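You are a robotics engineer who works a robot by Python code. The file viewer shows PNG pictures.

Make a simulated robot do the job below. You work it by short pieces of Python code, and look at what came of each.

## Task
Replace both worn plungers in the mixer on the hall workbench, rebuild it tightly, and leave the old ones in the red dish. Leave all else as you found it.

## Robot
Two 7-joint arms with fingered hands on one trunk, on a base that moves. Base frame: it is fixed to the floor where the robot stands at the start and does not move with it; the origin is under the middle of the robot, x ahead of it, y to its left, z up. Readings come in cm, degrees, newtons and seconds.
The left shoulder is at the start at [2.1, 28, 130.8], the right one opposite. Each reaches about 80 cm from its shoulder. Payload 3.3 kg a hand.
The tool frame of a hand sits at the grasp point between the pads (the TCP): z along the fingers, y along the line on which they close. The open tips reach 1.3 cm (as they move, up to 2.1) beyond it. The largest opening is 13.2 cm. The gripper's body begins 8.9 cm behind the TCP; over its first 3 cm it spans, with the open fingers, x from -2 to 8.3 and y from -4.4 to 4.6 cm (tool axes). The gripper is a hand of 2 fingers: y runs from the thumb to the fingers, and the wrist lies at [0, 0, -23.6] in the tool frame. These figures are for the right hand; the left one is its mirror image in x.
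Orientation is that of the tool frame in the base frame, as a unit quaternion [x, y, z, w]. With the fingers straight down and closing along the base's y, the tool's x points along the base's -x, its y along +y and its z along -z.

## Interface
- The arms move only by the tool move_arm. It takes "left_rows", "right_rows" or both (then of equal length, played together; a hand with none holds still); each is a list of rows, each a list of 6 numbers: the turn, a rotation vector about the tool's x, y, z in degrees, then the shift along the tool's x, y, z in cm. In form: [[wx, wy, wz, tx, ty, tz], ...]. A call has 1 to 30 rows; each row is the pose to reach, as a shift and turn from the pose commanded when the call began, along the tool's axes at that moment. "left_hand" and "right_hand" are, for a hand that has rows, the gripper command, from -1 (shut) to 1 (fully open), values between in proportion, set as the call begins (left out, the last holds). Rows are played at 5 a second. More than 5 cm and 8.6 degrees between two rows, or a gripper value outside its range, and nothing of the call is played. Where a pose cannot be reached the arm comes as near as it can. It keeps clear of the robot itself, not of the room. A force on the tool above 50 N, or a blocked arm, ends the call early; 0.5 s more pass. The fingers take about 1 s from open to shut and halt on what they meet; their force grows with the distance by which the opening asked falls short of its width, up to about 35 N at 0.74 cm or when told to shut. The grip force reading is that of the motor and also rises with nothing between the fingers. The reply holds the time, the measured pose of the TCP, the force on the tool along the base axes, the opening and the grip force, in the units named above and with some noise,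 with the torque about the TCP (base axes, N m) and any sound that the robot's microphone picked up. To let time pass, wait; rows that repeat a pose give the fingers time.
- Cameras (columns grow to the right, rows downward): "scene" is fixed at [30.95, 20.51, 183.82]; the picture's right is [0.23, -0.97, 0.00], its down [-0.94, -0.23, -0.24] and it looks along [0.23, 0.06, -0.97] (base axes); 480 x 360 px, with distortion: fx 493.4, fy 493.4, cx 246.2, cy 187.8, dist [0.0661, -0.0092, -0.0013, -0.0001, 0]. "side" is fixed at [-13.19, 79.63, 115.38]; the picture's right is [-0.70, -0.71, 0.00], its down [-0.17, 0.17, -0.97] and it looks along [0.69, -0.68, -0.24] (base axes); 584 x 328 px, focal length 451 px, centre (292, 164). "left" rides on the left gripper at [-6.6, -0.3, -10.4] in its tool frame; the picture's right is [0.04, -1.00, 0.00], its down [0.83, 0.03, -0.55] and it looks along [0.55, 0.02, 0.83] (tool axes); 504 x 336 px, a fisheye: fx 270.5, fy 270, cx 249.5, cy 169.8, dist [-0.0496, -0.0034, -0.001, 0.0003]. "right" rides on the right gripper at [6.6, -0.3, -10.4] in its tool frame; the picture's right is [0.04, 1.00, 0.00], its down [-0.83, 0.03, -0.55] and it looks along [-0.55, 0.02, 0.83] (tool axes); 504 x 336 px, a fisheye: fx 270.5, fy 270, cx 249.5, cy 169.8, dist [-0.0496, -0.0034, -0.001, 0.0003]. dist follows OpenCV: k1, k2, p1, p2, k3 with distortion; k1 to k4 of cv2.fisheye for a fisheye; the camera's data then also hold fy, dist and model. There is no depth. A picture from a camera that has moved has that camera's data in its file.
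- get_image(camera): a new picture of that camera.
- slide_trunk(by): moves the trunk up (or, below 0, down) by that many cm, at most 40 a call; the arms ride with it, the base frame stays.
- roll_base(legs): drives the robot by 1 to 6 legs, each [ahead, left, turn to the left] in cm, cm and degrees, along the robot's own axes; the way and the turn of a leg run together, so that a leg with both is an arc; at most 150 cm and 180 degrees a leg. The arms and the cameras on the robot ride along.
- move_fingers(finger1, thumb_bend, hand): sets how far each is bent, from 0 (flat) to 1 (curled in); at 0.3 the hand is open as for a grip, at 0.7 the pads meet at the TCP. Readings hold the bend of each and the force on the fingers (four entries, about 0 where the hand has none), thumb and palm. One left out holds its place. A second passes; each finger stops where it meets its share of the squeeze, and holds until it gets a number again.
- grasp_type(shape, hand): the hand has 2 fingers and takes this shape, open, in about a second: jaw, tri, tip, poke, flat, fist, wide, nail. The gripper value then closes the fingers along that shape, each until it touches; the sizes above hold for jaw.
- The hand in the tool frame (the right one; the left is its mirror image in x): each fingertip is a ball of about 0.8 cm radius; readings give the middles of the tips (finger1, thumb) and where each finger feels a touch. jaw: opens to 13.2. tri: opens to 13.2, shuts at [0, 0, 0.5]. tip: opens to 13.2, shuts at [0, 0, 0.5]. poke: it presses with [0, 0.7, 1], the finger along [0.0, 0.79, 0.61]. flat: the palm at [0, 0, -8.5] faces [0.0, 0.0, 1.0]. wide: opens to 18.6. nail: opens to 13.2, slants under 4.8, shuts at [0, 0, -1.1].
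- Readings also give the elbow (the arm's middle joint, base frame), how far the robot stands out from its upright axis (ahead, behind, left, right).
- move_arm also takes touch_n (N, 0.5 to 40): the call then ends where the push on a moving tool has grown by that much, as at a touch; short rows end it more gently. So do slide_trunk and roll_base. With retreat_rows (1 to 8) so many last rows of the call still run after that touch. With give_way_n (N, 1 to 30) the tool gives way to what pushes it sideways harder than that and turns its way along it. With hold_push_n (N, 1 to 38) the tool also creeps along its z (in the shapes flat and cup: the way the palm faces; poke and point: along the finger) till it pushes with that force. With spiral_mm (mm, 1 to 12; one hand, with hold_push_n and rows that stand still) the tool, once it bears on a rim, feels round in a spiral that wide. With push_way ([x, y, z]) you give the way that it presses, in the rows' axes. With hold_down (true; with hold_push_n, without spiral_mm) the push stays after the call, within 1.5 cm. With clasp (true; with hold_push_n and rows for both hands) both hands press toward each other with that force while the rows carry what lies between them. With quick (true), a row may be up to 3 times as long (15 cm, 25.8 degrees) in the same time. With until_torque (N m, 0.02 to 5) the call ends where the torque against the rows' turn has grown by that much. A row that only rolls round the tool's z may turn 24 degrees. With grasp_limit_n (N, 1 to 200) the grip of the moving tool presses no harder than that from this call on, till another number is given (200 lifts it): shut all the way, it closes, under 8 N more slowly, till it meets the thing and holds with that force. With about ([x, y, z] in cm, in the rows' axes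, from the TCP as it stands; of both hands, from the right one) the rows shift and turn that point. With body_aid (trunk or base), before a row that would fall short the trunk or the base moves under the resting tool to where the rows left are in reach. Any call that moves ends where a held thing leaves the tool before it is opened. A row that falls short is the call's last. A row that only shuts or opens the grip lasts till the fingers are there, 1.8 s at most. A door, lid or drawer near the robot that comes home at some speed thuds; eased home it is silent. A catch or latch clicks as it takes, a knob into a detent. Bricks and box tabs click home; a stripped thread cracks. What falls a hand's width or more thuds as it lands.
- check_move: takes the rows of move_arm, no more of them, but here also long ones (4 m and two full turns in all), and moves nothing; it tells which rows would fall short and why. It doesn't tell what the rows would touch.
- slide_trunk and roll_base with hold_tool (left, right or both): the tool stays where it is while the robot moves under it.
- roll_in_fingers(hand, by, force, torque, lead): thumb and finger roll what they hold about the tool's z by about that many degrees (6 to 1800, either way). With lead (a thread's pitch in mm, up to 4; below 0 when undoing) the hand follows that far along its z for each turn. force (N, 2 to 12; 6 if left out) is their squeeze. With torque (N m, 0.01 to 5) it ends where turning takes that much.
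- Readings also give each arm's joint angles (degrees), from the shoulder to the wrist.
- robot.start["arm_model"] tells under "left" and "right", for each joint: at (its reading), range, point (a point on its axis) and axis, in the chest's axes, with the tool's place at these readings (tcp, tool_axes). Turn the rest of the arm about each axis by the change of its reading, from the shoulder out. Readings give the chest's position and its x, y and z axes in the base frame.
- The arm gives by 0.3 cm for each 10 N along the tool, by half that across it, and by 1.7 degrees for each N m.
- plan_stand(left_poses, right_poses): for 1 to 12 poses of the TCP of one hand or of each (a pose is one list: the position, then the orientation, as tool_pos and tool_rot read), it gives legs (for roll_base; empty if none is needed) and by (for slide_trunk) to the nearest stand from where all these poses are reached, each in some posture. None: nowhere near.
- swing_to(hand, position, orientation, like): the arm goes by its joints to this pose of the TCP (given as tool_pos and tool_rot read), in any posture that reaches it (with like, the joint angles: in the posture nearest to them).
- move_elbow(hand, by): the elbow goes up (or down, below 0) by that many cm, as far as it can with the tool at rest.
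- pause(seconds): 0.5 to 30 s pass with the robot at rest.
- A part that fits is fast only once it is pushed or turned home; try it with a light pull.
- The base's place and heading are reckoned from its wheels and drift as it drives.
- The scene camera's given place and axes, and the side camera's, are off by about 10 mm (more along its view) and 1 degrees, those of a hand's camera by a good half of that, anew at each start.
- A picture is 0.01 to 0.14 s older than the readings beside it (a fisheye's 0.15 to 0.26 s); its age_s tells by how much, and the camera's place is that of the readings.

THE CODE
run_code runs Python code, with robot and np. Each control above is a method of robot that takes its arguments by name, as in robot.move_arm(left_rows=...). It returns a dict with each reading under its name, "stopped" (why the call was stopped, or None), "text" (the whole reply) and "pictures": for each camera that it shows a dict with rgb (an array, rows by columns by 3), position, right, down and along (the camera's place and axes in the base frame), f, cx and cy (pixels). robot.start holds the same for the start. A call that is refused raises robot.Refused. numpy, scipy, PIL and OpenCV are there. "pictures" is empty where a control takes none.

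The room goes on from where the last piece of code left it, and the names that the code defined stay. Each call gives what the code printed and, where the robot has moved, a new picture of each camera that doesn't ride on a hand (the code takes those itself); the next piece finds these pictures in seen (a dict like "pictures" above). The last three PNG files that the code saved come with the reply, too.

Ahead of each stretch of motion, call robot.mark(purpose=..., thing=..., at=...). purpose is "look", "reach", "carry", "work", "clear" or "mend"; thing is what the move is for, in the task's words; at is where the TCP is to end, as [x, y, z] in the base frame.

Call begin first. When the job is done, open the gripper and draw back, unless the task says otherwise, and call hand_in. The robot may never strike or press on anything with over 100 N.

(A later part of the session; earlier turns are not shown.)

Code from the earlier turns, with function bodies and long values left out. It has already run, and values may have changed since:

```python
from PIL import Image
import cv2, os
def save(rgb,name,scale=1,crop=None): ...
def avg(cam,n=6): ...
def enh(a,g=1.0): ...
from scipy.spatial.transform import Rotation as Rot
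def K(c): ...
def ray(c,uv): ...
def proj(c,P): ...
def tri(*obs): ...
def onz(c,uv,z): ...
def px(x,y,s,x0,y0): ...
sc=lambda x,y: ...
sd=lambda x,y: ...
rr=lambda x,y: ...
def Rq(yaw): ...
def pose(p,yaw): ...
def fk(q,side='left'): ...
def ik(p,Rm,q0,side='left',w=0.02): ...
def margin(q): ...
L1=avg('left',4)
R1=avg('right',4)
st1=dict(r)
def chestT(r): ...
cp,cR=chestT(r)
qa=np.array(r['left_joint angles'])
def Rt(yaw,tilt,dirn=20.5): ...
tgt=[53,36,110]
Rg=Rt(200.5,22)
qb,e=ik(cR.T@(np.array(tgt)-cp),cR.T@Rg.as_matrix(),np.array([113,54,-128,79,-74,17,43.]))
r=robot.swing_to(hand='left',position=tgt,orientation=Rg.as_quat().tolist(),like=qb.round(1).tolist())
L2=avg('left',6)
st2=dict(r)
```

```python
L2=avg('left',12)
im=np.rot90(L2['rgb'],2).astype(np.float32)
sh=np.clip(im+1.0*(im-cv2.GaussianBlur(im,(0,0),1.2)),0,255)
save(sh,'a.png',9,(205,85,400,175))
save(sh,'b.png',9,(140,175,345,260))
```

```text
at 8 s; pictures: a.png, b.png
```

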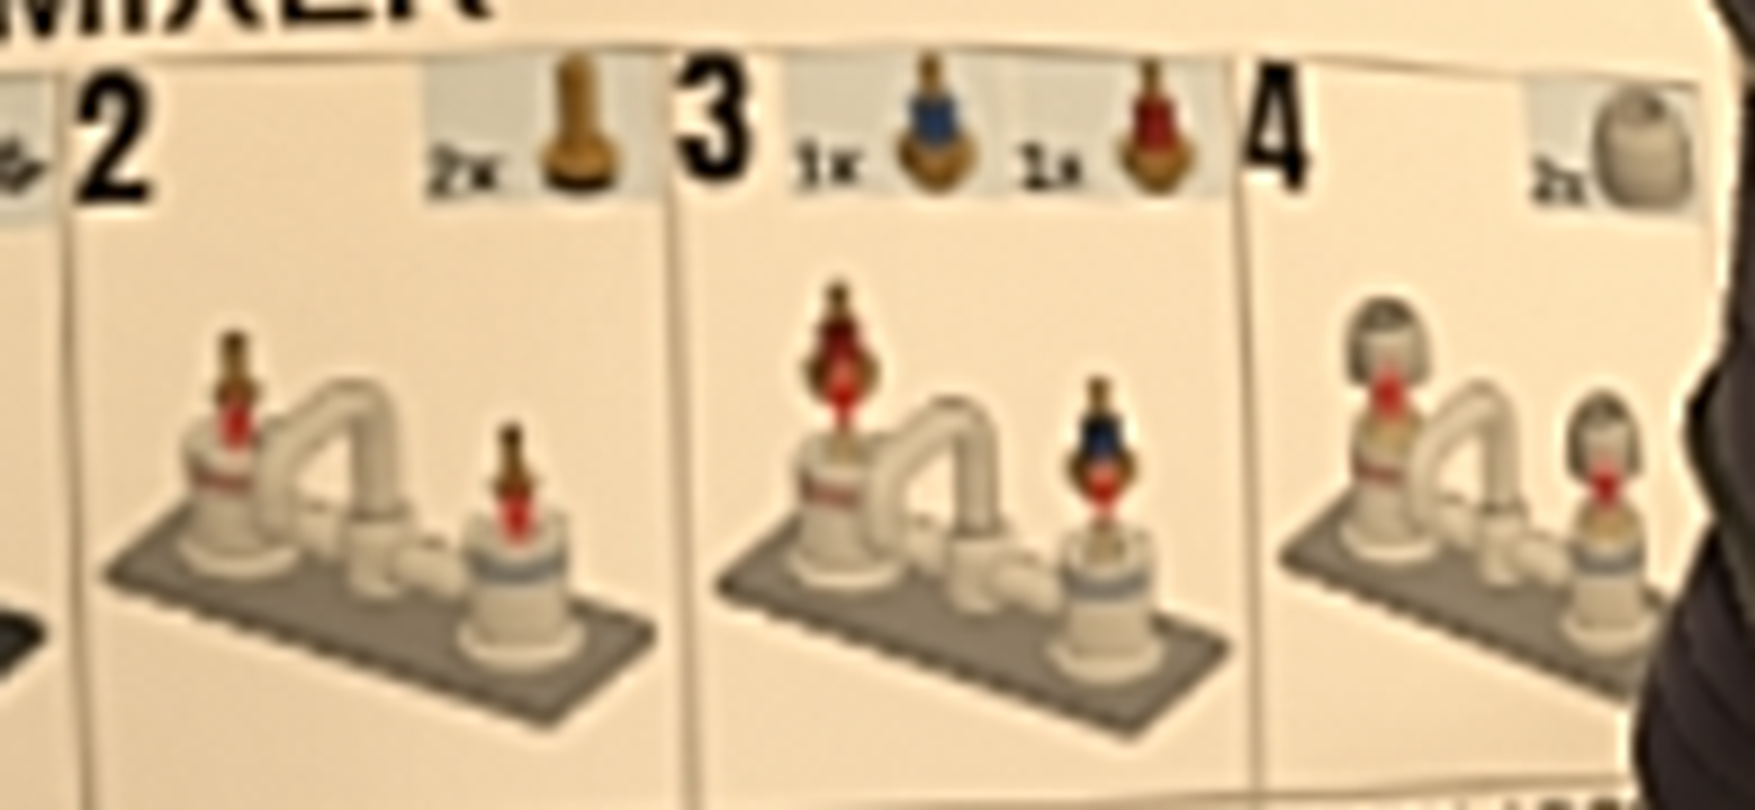

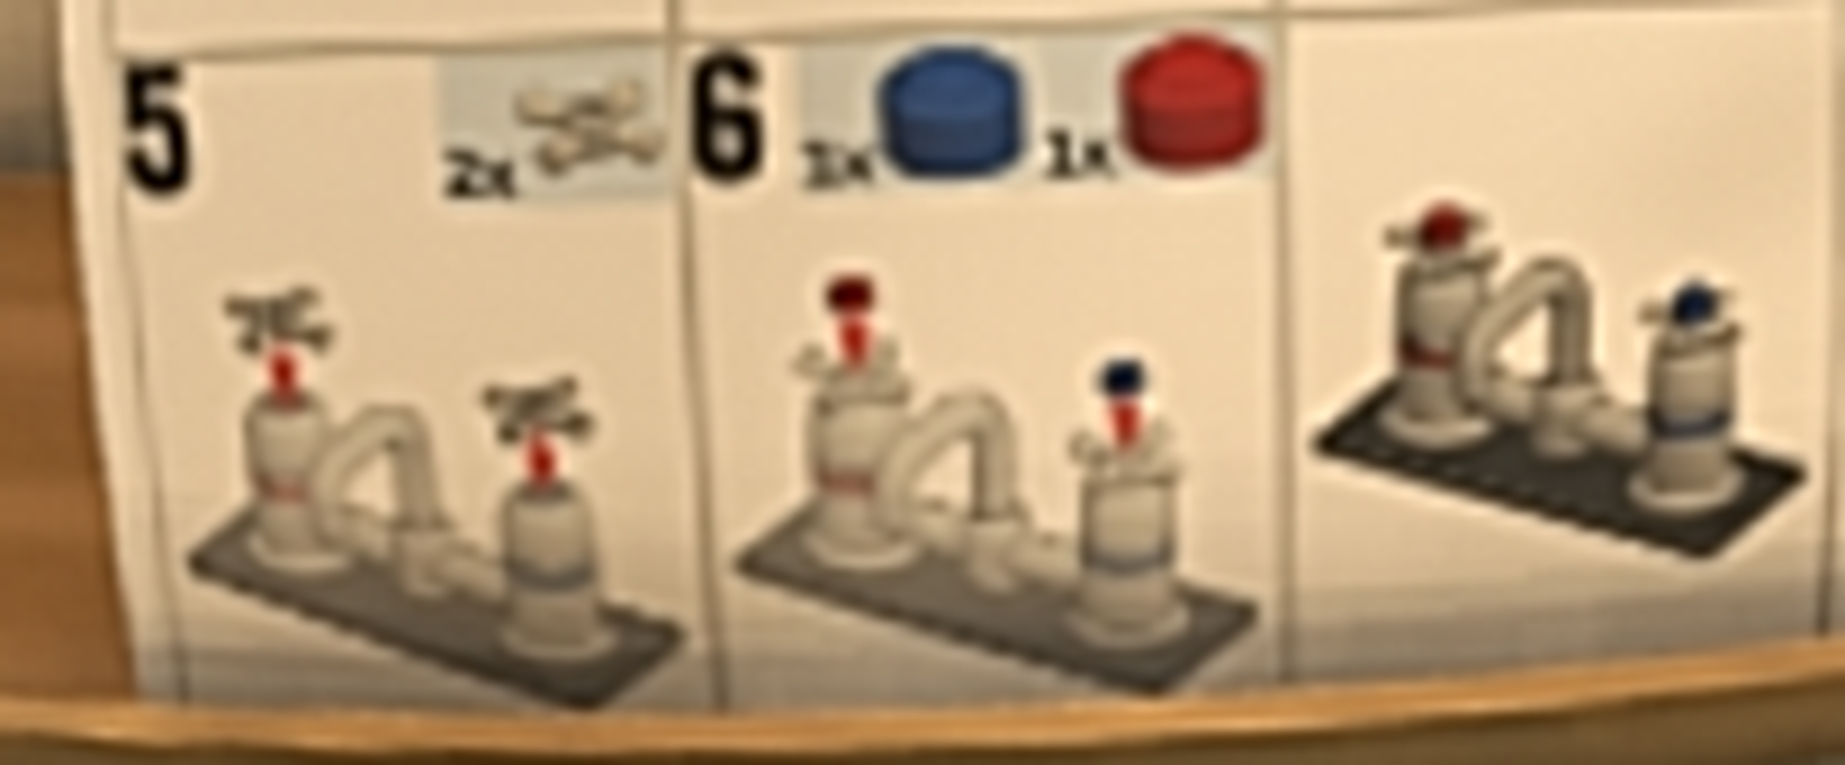

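```python
from scipy.spatial.transform import Slerp
class St: pass
G=St()
G.p=np.array([53,36,110.]);G.R=Rt(200.5,22);G.r=r
def meas(r=None):
    r=r or G.r
    return np.array(r['left_tool_pos'],float),Rot.from_quat(r['left_tool_rot'])
def yawof(R):
    x=R.as_matrix()[:,0];return (np.degrees(np.arctan2(-x[1],-x[0]))+20)%360-20
def brief(r):
    p,R=meas(r)
    ks=[k for k in r if 'sound' in k or 'heard' in k]
    print('t',r['t'],'p',p,'yaw %.1f'%yawof(R),'zax',R.as_matrix()[:2,2].round(3),'F',r['left_contact_force'],'M',r['left_moment'],'w',r['left_gripper_width'],'gf',r['left_grip_force'],'ff',r['left_finger forces'],'stop:',r['stopped'],[(k,r[k]) for k in ks])
    known=('t:','left_','right_','trunk','robot x','stands','chest')
    for ln in r['text'].split('\n'):
        if ln and not ln.startswith(known): print('   >>',ln)
def gv(w): return float(np.clip(w/13.2*2-1,-1,1))
def rows_for(poses):
    out=[]
    for p,R in poses:
        out.append([float(x) for x in np.r_[np.degrees((G.R.inv()*R).as_rotvec()),G.R.inv().apply(np.array(p)-G.p)]])
    return out
def seg(p0,R0_,p1,R1_,step=3.0,astep=8.0,n=None):
    p0=np.array(p0,float);p1=np.array(p1,float)
    ang=np.degrees((R0_.inv()*R1_).magnitude())
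    n=n or max(1,int(np.ceil(max(np.linalg.norm(p1-p0)/step,ang/astep)-1e-6)))
    s=Slerp([0,1],Rot.concatenate([R0_,R1_]))
    return [(p0+(p1-p0)*i/n,s(i/n)) for i in range(1,n+1)]
def play(poses,w=None,quiet=False,**kw):
    a=dict(left_rows=rows_for(poses));a.update(kw)
    if w is not None: a['left_hand']=gv(w)
    r=robot.move_arm(**a);G.r=r
    if r['stopped'] or any(k in kw for k in('hold_push_n','give_way_n')):
        G.p,G.R=meas(r)
    else: G.p,G.R=np.array(poses[-1][0],float),poses[-1][1]
    if not quiet: brief(r)
    return r
def go(p,R=None,step=3.0,astep=8.0,n=None,**kw):
    if R is None: R=G.R
    elif not isinstance(R,Rot): R=Rq(R)
    return play(seg(G.p,G.R,p,R,step,astep,n),**kw)
def shot(n=4):
    d=avg('left',n);p,R=meas();d['tp']=p;d['tR']=R;d['tips']=G.r['left_fingertips'];return d
robot.mark(purpose='reach',thing='red index cap of the mixer',at=[52.3,36.6,101.5])
r=go([52.3,36.6,101.5],155.5,w=4.5)
print(r['left_joint angles'],r['left_fingertips'])
L3=shot();D3=avg('side',4)
save(L3['rgb'],'l.png',3);save(enh(D3['rgb'],1.4),'b.png',5,(130,40,310,260))
```

```text
t 9.4 p [ 52.24  36.4  101.57] yaw 155.6 zax [-0.004  0.001] F [0.0, -0.1, 0.9] M [0.04, 0.0, 0.02] w 4.82 gf 8.4 ff [0.0, 0.0, 0.0, 0.0, 0.0, 0.1] stop: None []
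   >> left joints allow a turn about the tool's z of: [170.0, -180.0]
[113.6, 54.8, -128.0, 79.7, -74.0, 16.0, -1.8] [[-0.01, 2.74, 0.48], [0.01, -3.5, 0.5]]
at 9 s; pictures: scene, side, l.png, b.png
```

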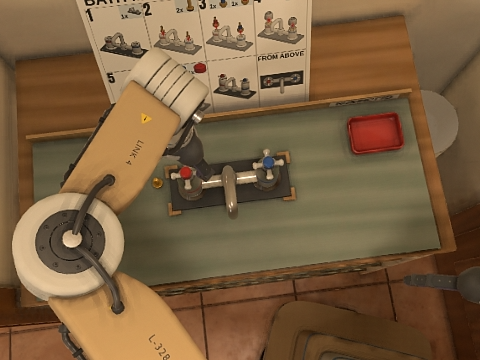

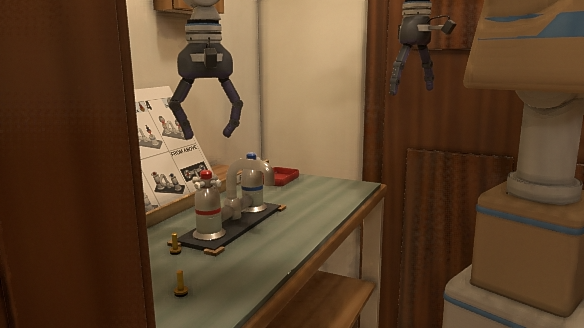

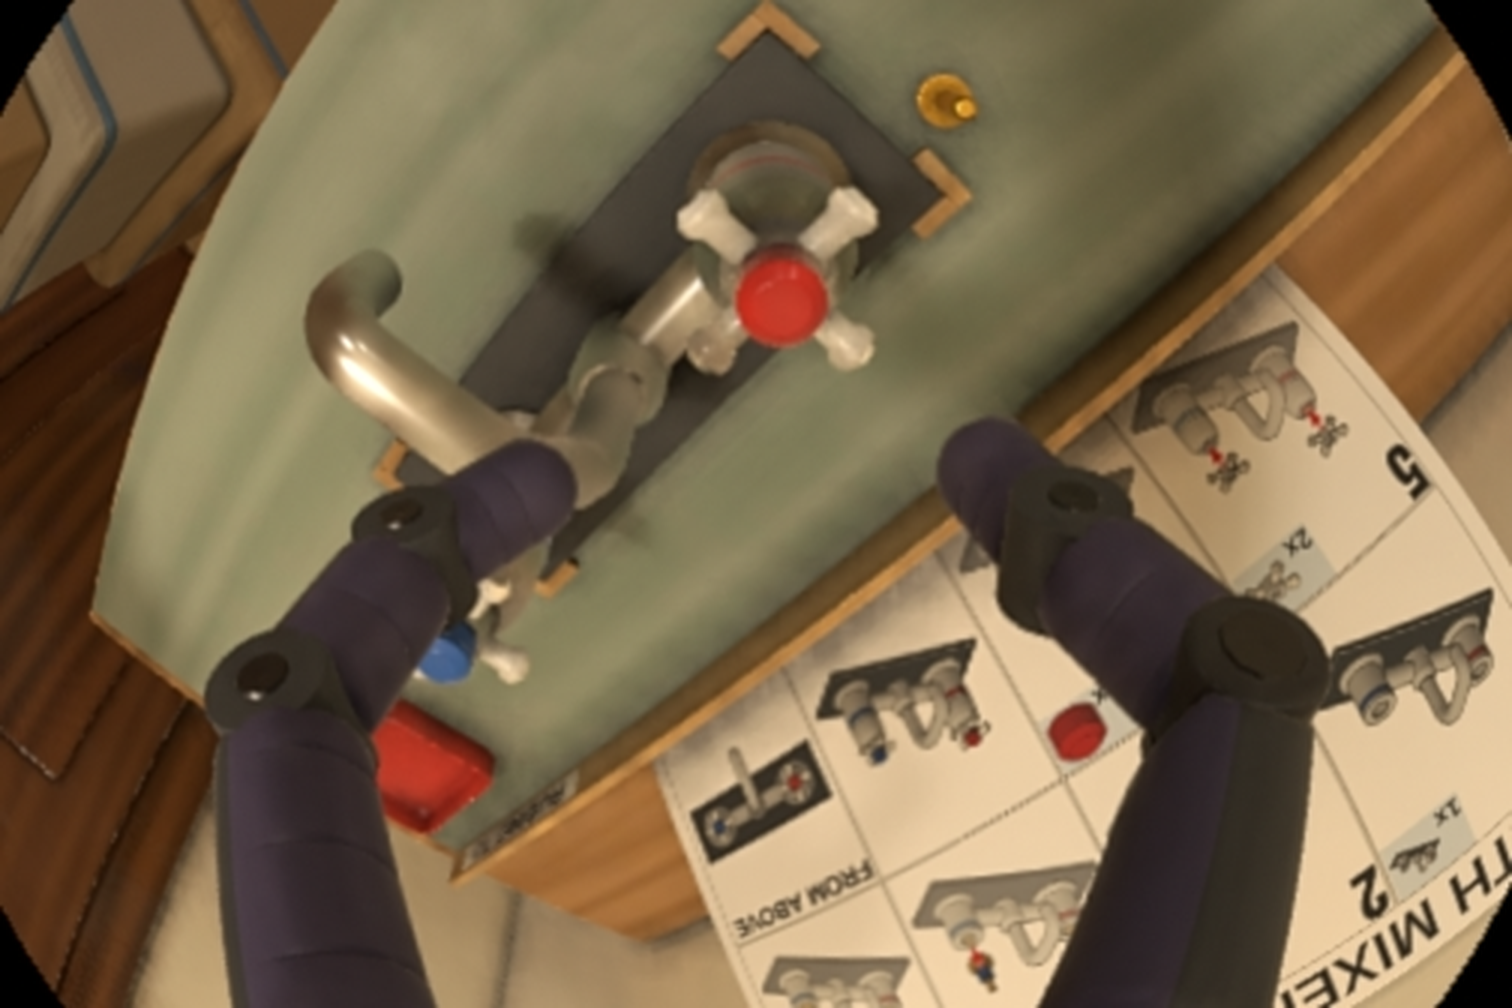

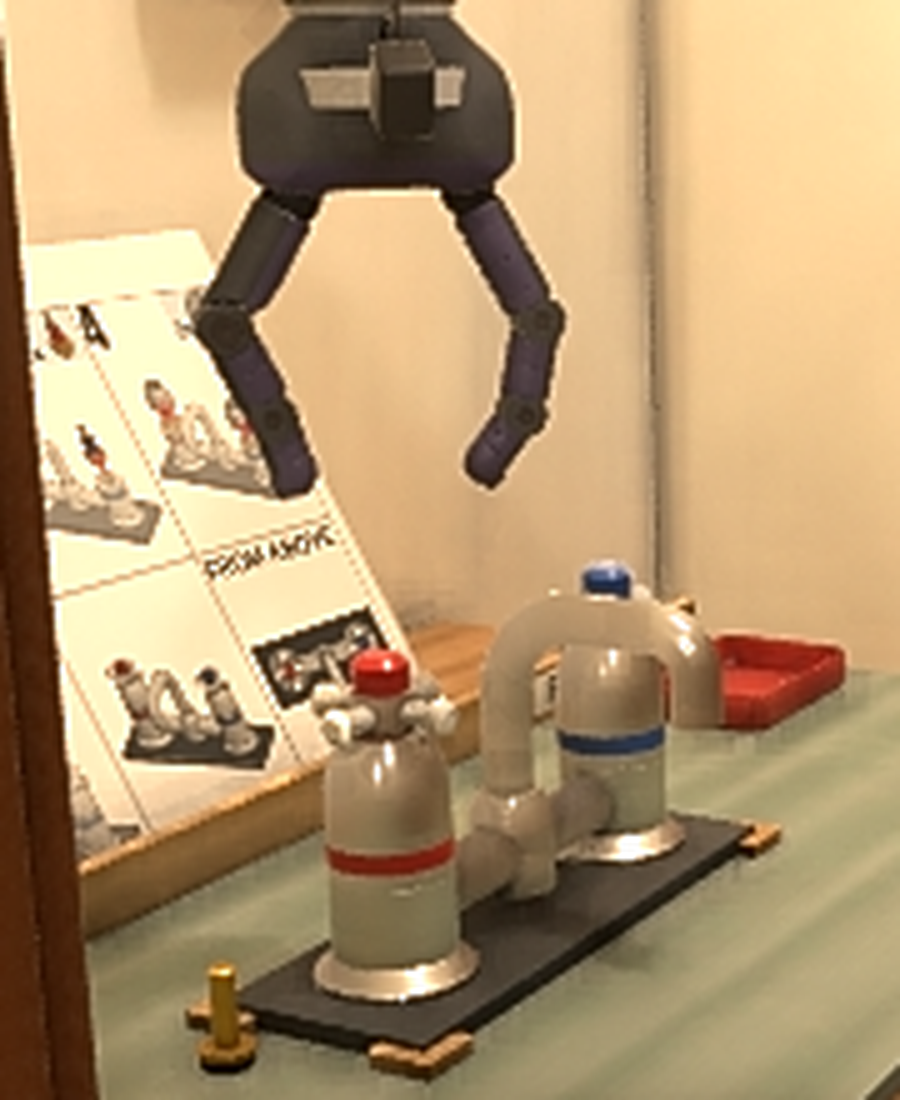

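```python
from PIL import ImageDraw
def crop(c,box,s,name=None,marks=None,g=1.0,grid=10,rot=False):
    im=Image.fromarray(enh(c['rgb'],g).astype(np.uint8)).crop(box)
    im=im.resize((im.width*s,im.height*s),Image.BICUBIC);d=ImageDraw.Draw(im)
    T=lambda u,v:((u-box[0]+.5)*s-.5,(v-box[1]+.5)*s-.5)
    if grid:
        for u in range((box[0]//grid+1)*grid,box[2],grid):
            x=T(u,0)[0];d.line([x,0,x,8],fill=(0,255,255));d.text((x+2,8),str(u),fill=(0,255,255))
        for v in range((box[1]//grid+1)*grid,box[3],grid):
            y=T(0,v)[1];d.line([0,y,8,y],fill=(0,255,255));d.text((10,y-5),str(v),fill=(0,255,255))
    for m in (marks or []):
        col=(0,255,0)
        if isinstance(m,tuple): m,col=m
        for u,v in np.atleast_2d(m):
            x,y=T(u,v);d.ellipse([x-1.2,y-1.2,x+1.2,y+1.2],fill=col)
    if name: im.save(name)
    return im
def ball(c,P,rad,n=40):
    d=np.array(P)-c['position'];L=np.linalg.norm(d);d/=L
    a=np.cross(d,[0.3,.5,.8]);a/=np.linalg.norm(a);b=np.cross(d,a);t=np.linspace(0,2*np.pi,n,endpoint=False)
    return proj(c,np.array(P)+rad/np.sqrt(1-(rad/L)**2)*(np.outer(np.cos(t),a)+np.outer(np.sin(t),b)))
def circ(c,P,rad,n=60):
    t=np.linspace(0,2*np.pi,n,endpoint=False)
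    return proj(c,np.array(P)+rad*np.c_[np.cos(t),np.sin(t),0*t])
def withpose(c,st):
    c['tp'],c['tR']=meas(st);c['tips']=st['left_fingertips'];return c
withpose(L1,st1);withpose(L2,st2)
for c in (L1,L2,L3):
    print(c['tR'].inv().apply(c['position']-c['tp']).round(3),c['tR'].inv().apply([c['right'],c['down'],c['along']]).round(4).tolist())
def tipsw(c): return c['tp']+c['tR'].apply(c['tips'])
crop(L3,(130,120,380,200),6,'a.png',[ball(L3,P,.8) for P in tipsw(L3)],g=1.5)
a=crop(L2,(65,135,145,195),8,None,[ball(L2,P,.8) for P in tipsw(L2)],g=1.5)
b=crop(L2,(360,125,440,185),8,None,[ball(L2,P,.8) for P in tipsw(L2)],g=1.5)
def hcat(ims,name):
    W=sum(i.width for i in ims);H=max(i.height for i in ims);o=Image.new('RGB',(W,H));x=0
    for i in ims:o.paste(i,(x,0));x+=i.width
    o.save(name)
hcat([a,b],'b.png')
crop(L3,(205,0,335,135),9,'c.png')
```

```text
[ -6.639  -0.344 -10.429] [[0.0413, -0.9991, -0.0015], [0.8322, 0.0354, -0.5532], [0.5528, 0.0217, 0.8331]]
[ -6.518  -0.347 -10.551] [[0.0375, -0.9993, -0.0008], [0.8322, 0.0316, -0.5535], [0.5531, 0.02, 0.8329]]
[ -6.683  -0.33  -10.374] [[0.0434, -0.999, -0.001], [0.8315, 0.0367, -0.5544], [0.5539, 0.0231, 0.8323]]
at 9 s; pictures: a.png, b.png, c.png
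```

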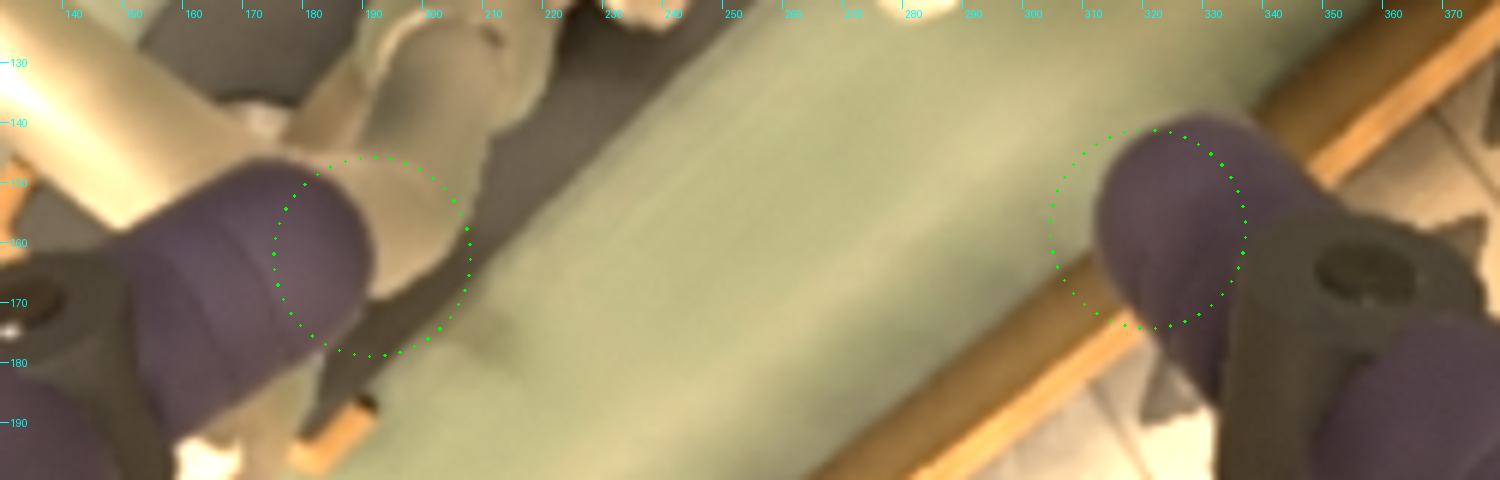

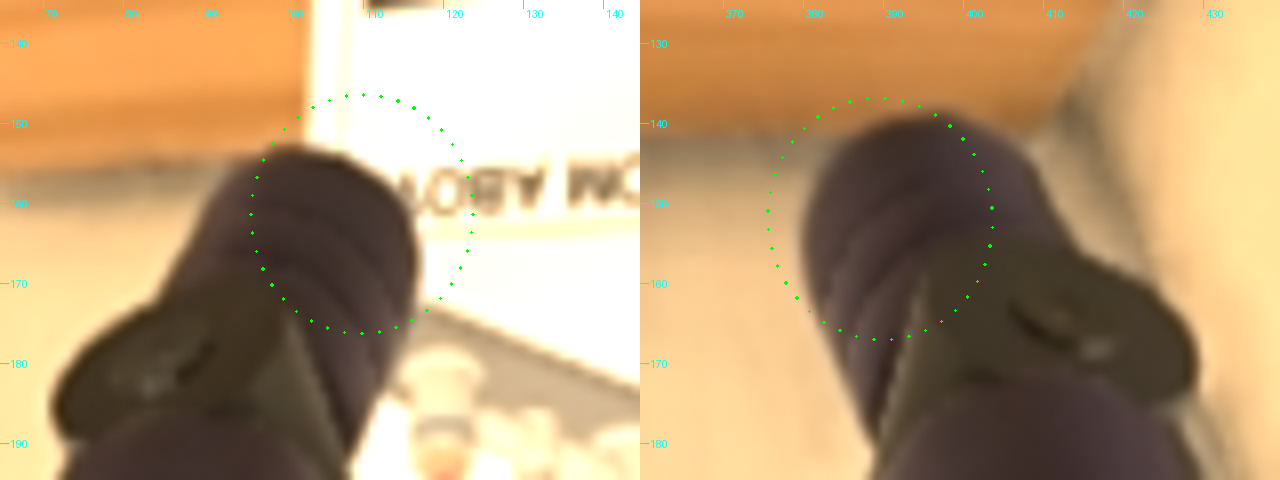

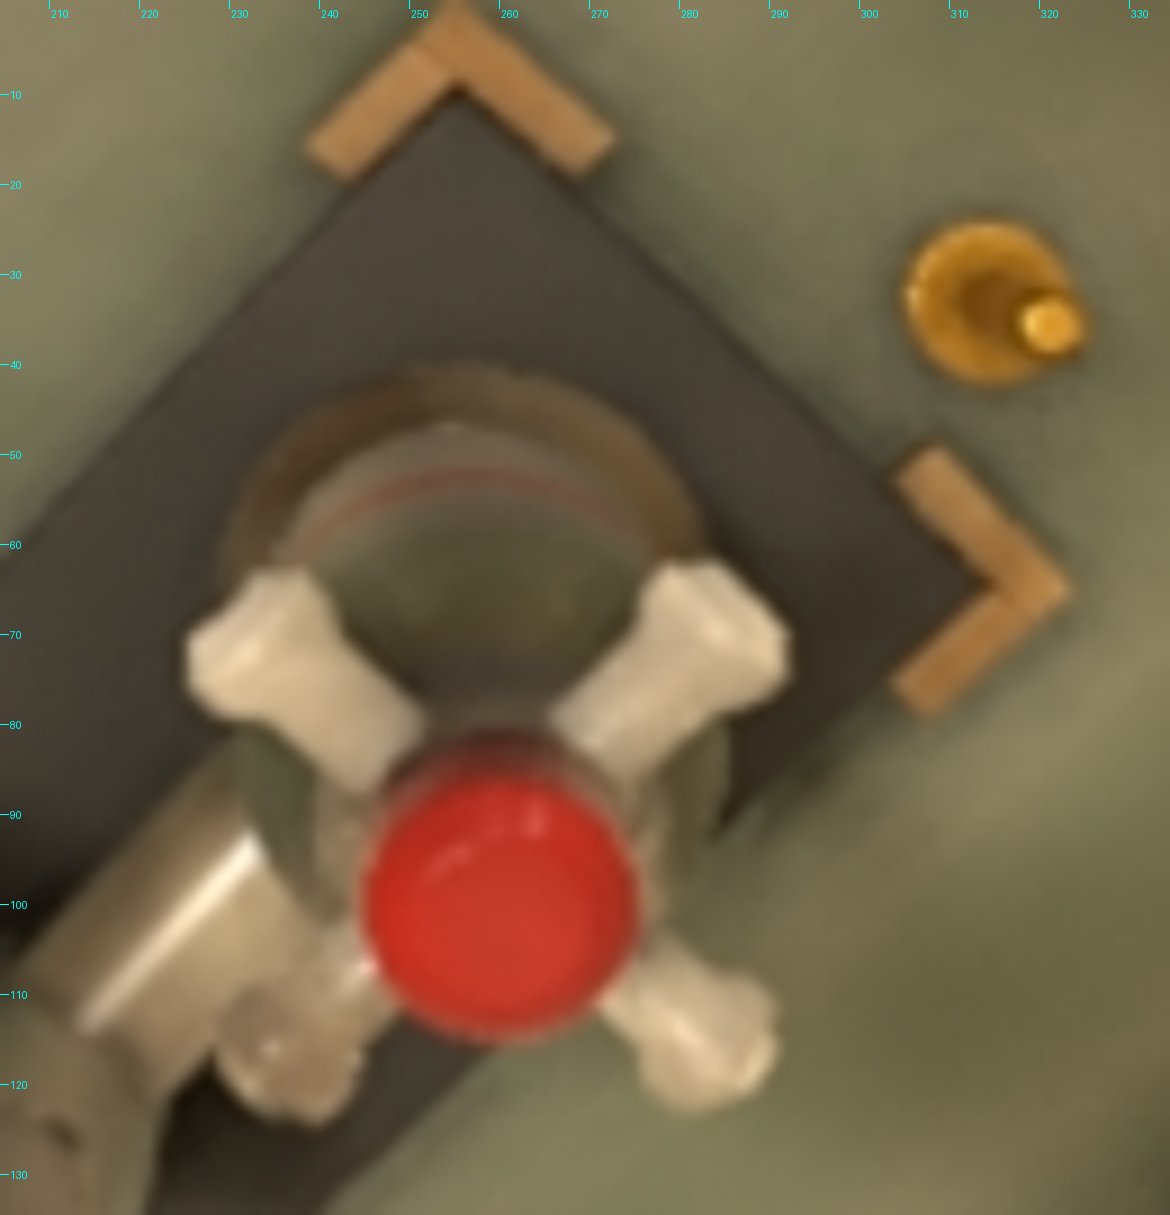

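```python
g=robot.get_image(camera='left');print(g.keys())
for i in range(3):
    c=robot.get_image(camera='left')['pictures']['left'];print(c['position'],c['along'],c['age_s'])
r=robot.pause(seconds=0.5);G.r=r;print(r['text'])
c=robot.get_image(camera='left')['pictures']['left'];withpose(c,r)
print(c['tR'].inv().apply(c['position']-c['tp']).round(3),c['tR'].inv().apply([c['right'],c['down'],c['along']]).round(4).tolist())
crop(c,(130,120,380,200),6,'a.png',[ball(c,P,.8) for P in tipsw(c)],g=1.5)
```

```text
dict_keys(['stopped', 'text', 'taken', 'pictures'])
[ 46.33  39.45 111.97] [ 0.4917 -0.2489 -0.8344] 0.193
[ 46.33  39.45 111.97] [ 0.4917 -0.2489 -0.8344] 0.193
[ 46.33  39.45 111.97] [ 0.4917 -0.2489 -0.8344] 0.193
t: 9.9
left_tool_pos: [52.26, 36.57, 101.47]
left_tool_rot: [0.978, -0.211, -0.002, -0.001]
left_contact_force: [-0.5, 0.3, 0.3]
left_mean force: [0.1, 0.13, -0.05]
left_moment: [0.02, 0.01, 0.0]
left_gripper_width: 4.21
left_grip_force: 0.0
left_shape: jaw
left_bend: [0.59, 0.57]
left_finger forces: [0.0, 0.1, 0.0, 0.0, 0.1, 0.0]
left_fingertips: [[-0.05, 2.67, 0.49], [0.0, -2.82, 0.39]]
left_joint angles: [113.5, 54.8, -128.0, 79.6, -74.0, 16.0, -1.8]
left_elbow: [31.89, 37.78, 136.57]
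right_tool_pos: [40.33, -9.5, 106.86]
right_tool_rot: [-0.001, 1.0, -0.001, -0.001]
right_contact_force: [-0.4, -0.4, 0.1]
right_mean force: [-0.14, 0.43, -0.23]
right_moment: [0.02, -0.01, -0.02]
right_gripper_width: 13.19
right_grip_force: 0.0
right_shape: jaw
right_bend: [0.3, 0.3]
right_finger forces: [0.0, 0.0, 0.0, 0.1, 0.0, 0.0]
right_fingertips: [[-0.02, 7.36, 0.45], [0.0, -7.42, 0.45]]
right_joint angles: [107.5, -15.7, -92.0, 90.0, -83.2, 16.4, 106.4]
right_elbow: [40.12, -29.92, 138.58]
trunk travel left (down, up): [-58.9, 17.2]
robot x, y, heading: [12.04, -12.4, 0.2]
stands out: [44.9, 29.0, 57.9, 34.1]
chest position: [12.53, -12.5, 130.95]
chest axes: [[1.0, 0.0013, -0.0094], [-0.0013, 1.0, -0.0025], [0.0094, 0.0025, 1.0]]
[ -6.639  -0.343 -10.511] [[0.0412, -0.9992, 0.0004], [0.8314, 0.0341, -0.5547], [0.5543, 0.0233, 0.8321]]
at 10 s; pictures: scene, side, a.png
```

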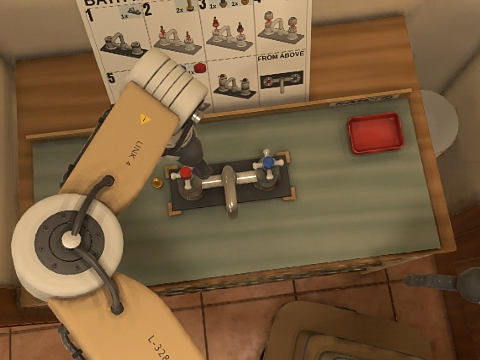

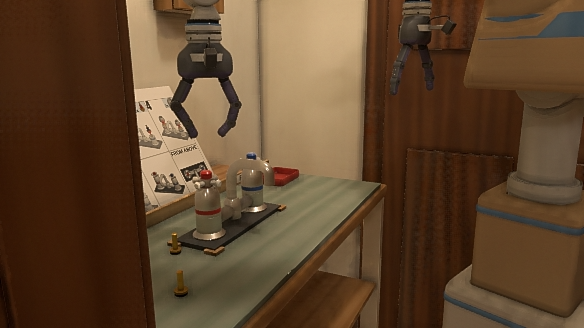

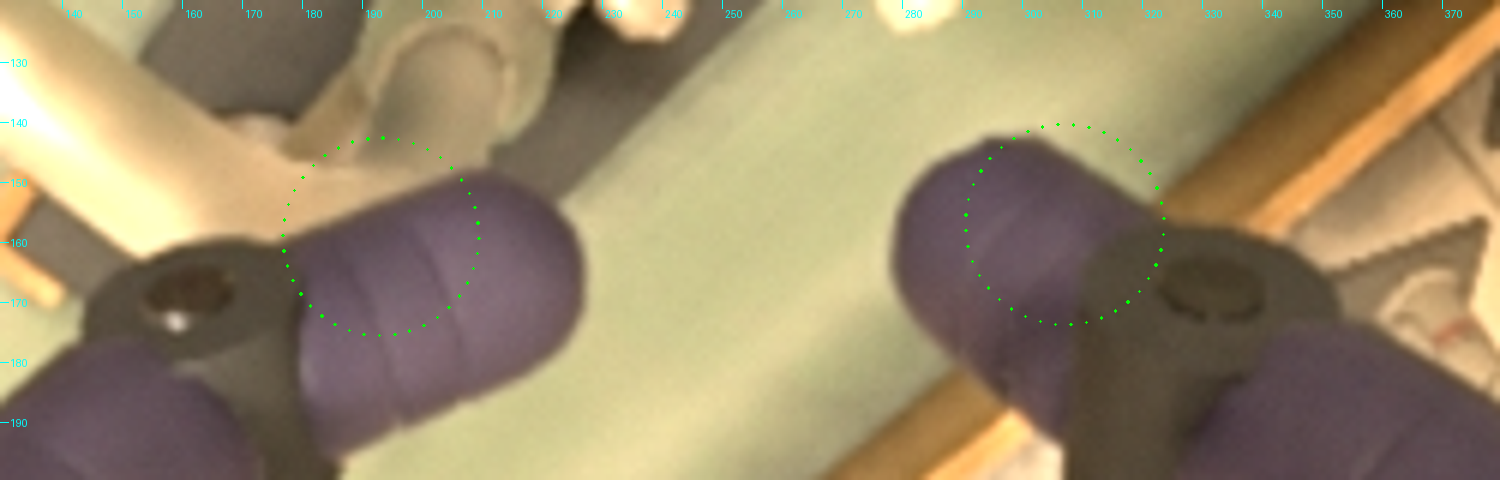

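```python
r=robot.pause(seconds=1.0);G.r=r;brief(r);print(r['left_fingertips'],r['left_bend'])
c=shot(3)
print(c['tR'].inv().apply(c['position']-c['tp']).round(3),c['tR'].inv().apply([c['right'],c['down'],c['along']]).round(4).tolist())
crop(c,(130,120,380,200),6,'a.png',[ball(c,P,.8) for P in tipsw(c)],g=1.5)
L3=c;D3=avg('side',3)
```

```text
t 10.9 p [ 52.25  36.57 101.48] yaw 155.7 zax [-0.002  0.002] F [-0.7, 0.0, 0.5] M [0.01, 0.0, -0.02] w 4.52 gf 0.0 ff [0.0, 0.0, 0.0, 0.0, 0.0, 0.1] stop: None []
[[0.01, 3.09, 0.52], [0.06, -3.03, 0.44]] [0.57, 0.56]
[ -6.627  -0.343 -10.524] [[0.0408, -0.9992, 0.0007], [0.8322, 0.0335, -0.5534], [0.5529, 0.0232, 0.833]]
at 11 s; pictures: scene, side, a.png
```

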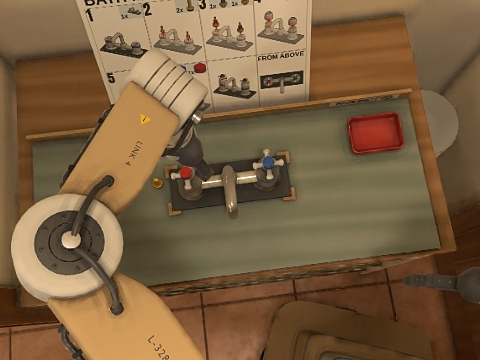

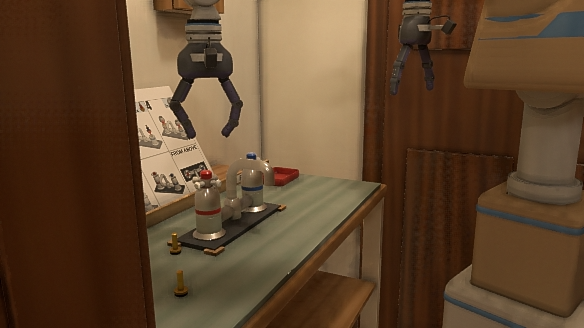

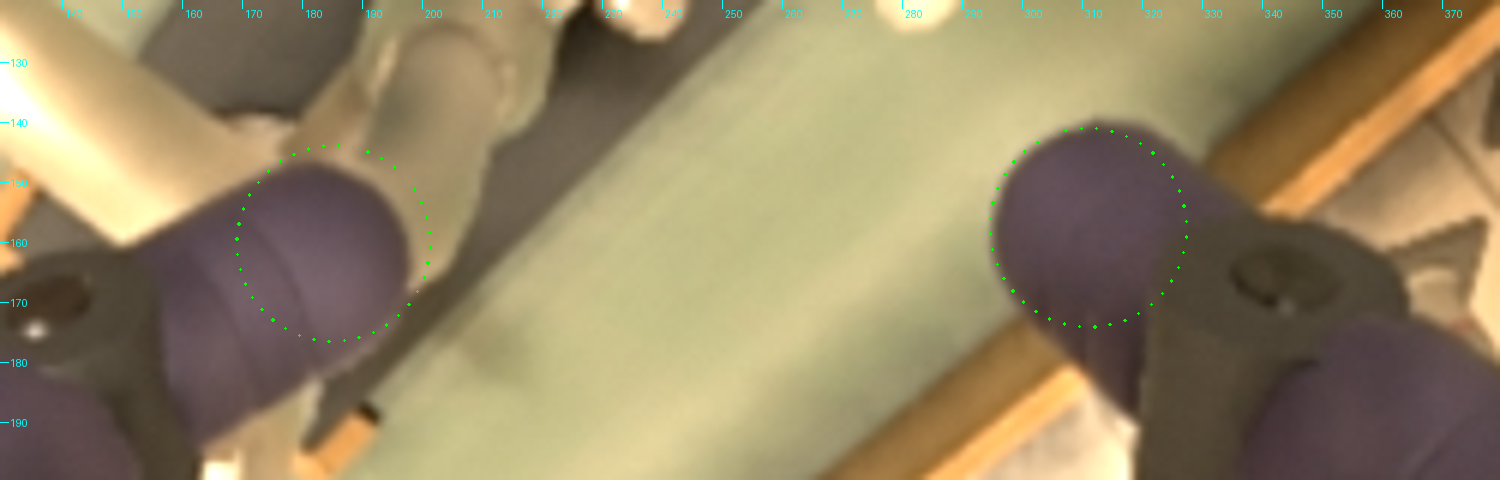

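```python
crop(L3,(205,0,335,135),9,'a.png')
hcat([crop(L2,(80,0,145,65),9),crop(L2,(222,0,330,65),9)],'b.png')
hcat([crop(D3,(165,110,270,250),9,g=1.4),crop(L1,(55,0,145,135),7)],'c.png')
```

```text
at 11 s; pictures: a.png, b.png, c.png
```

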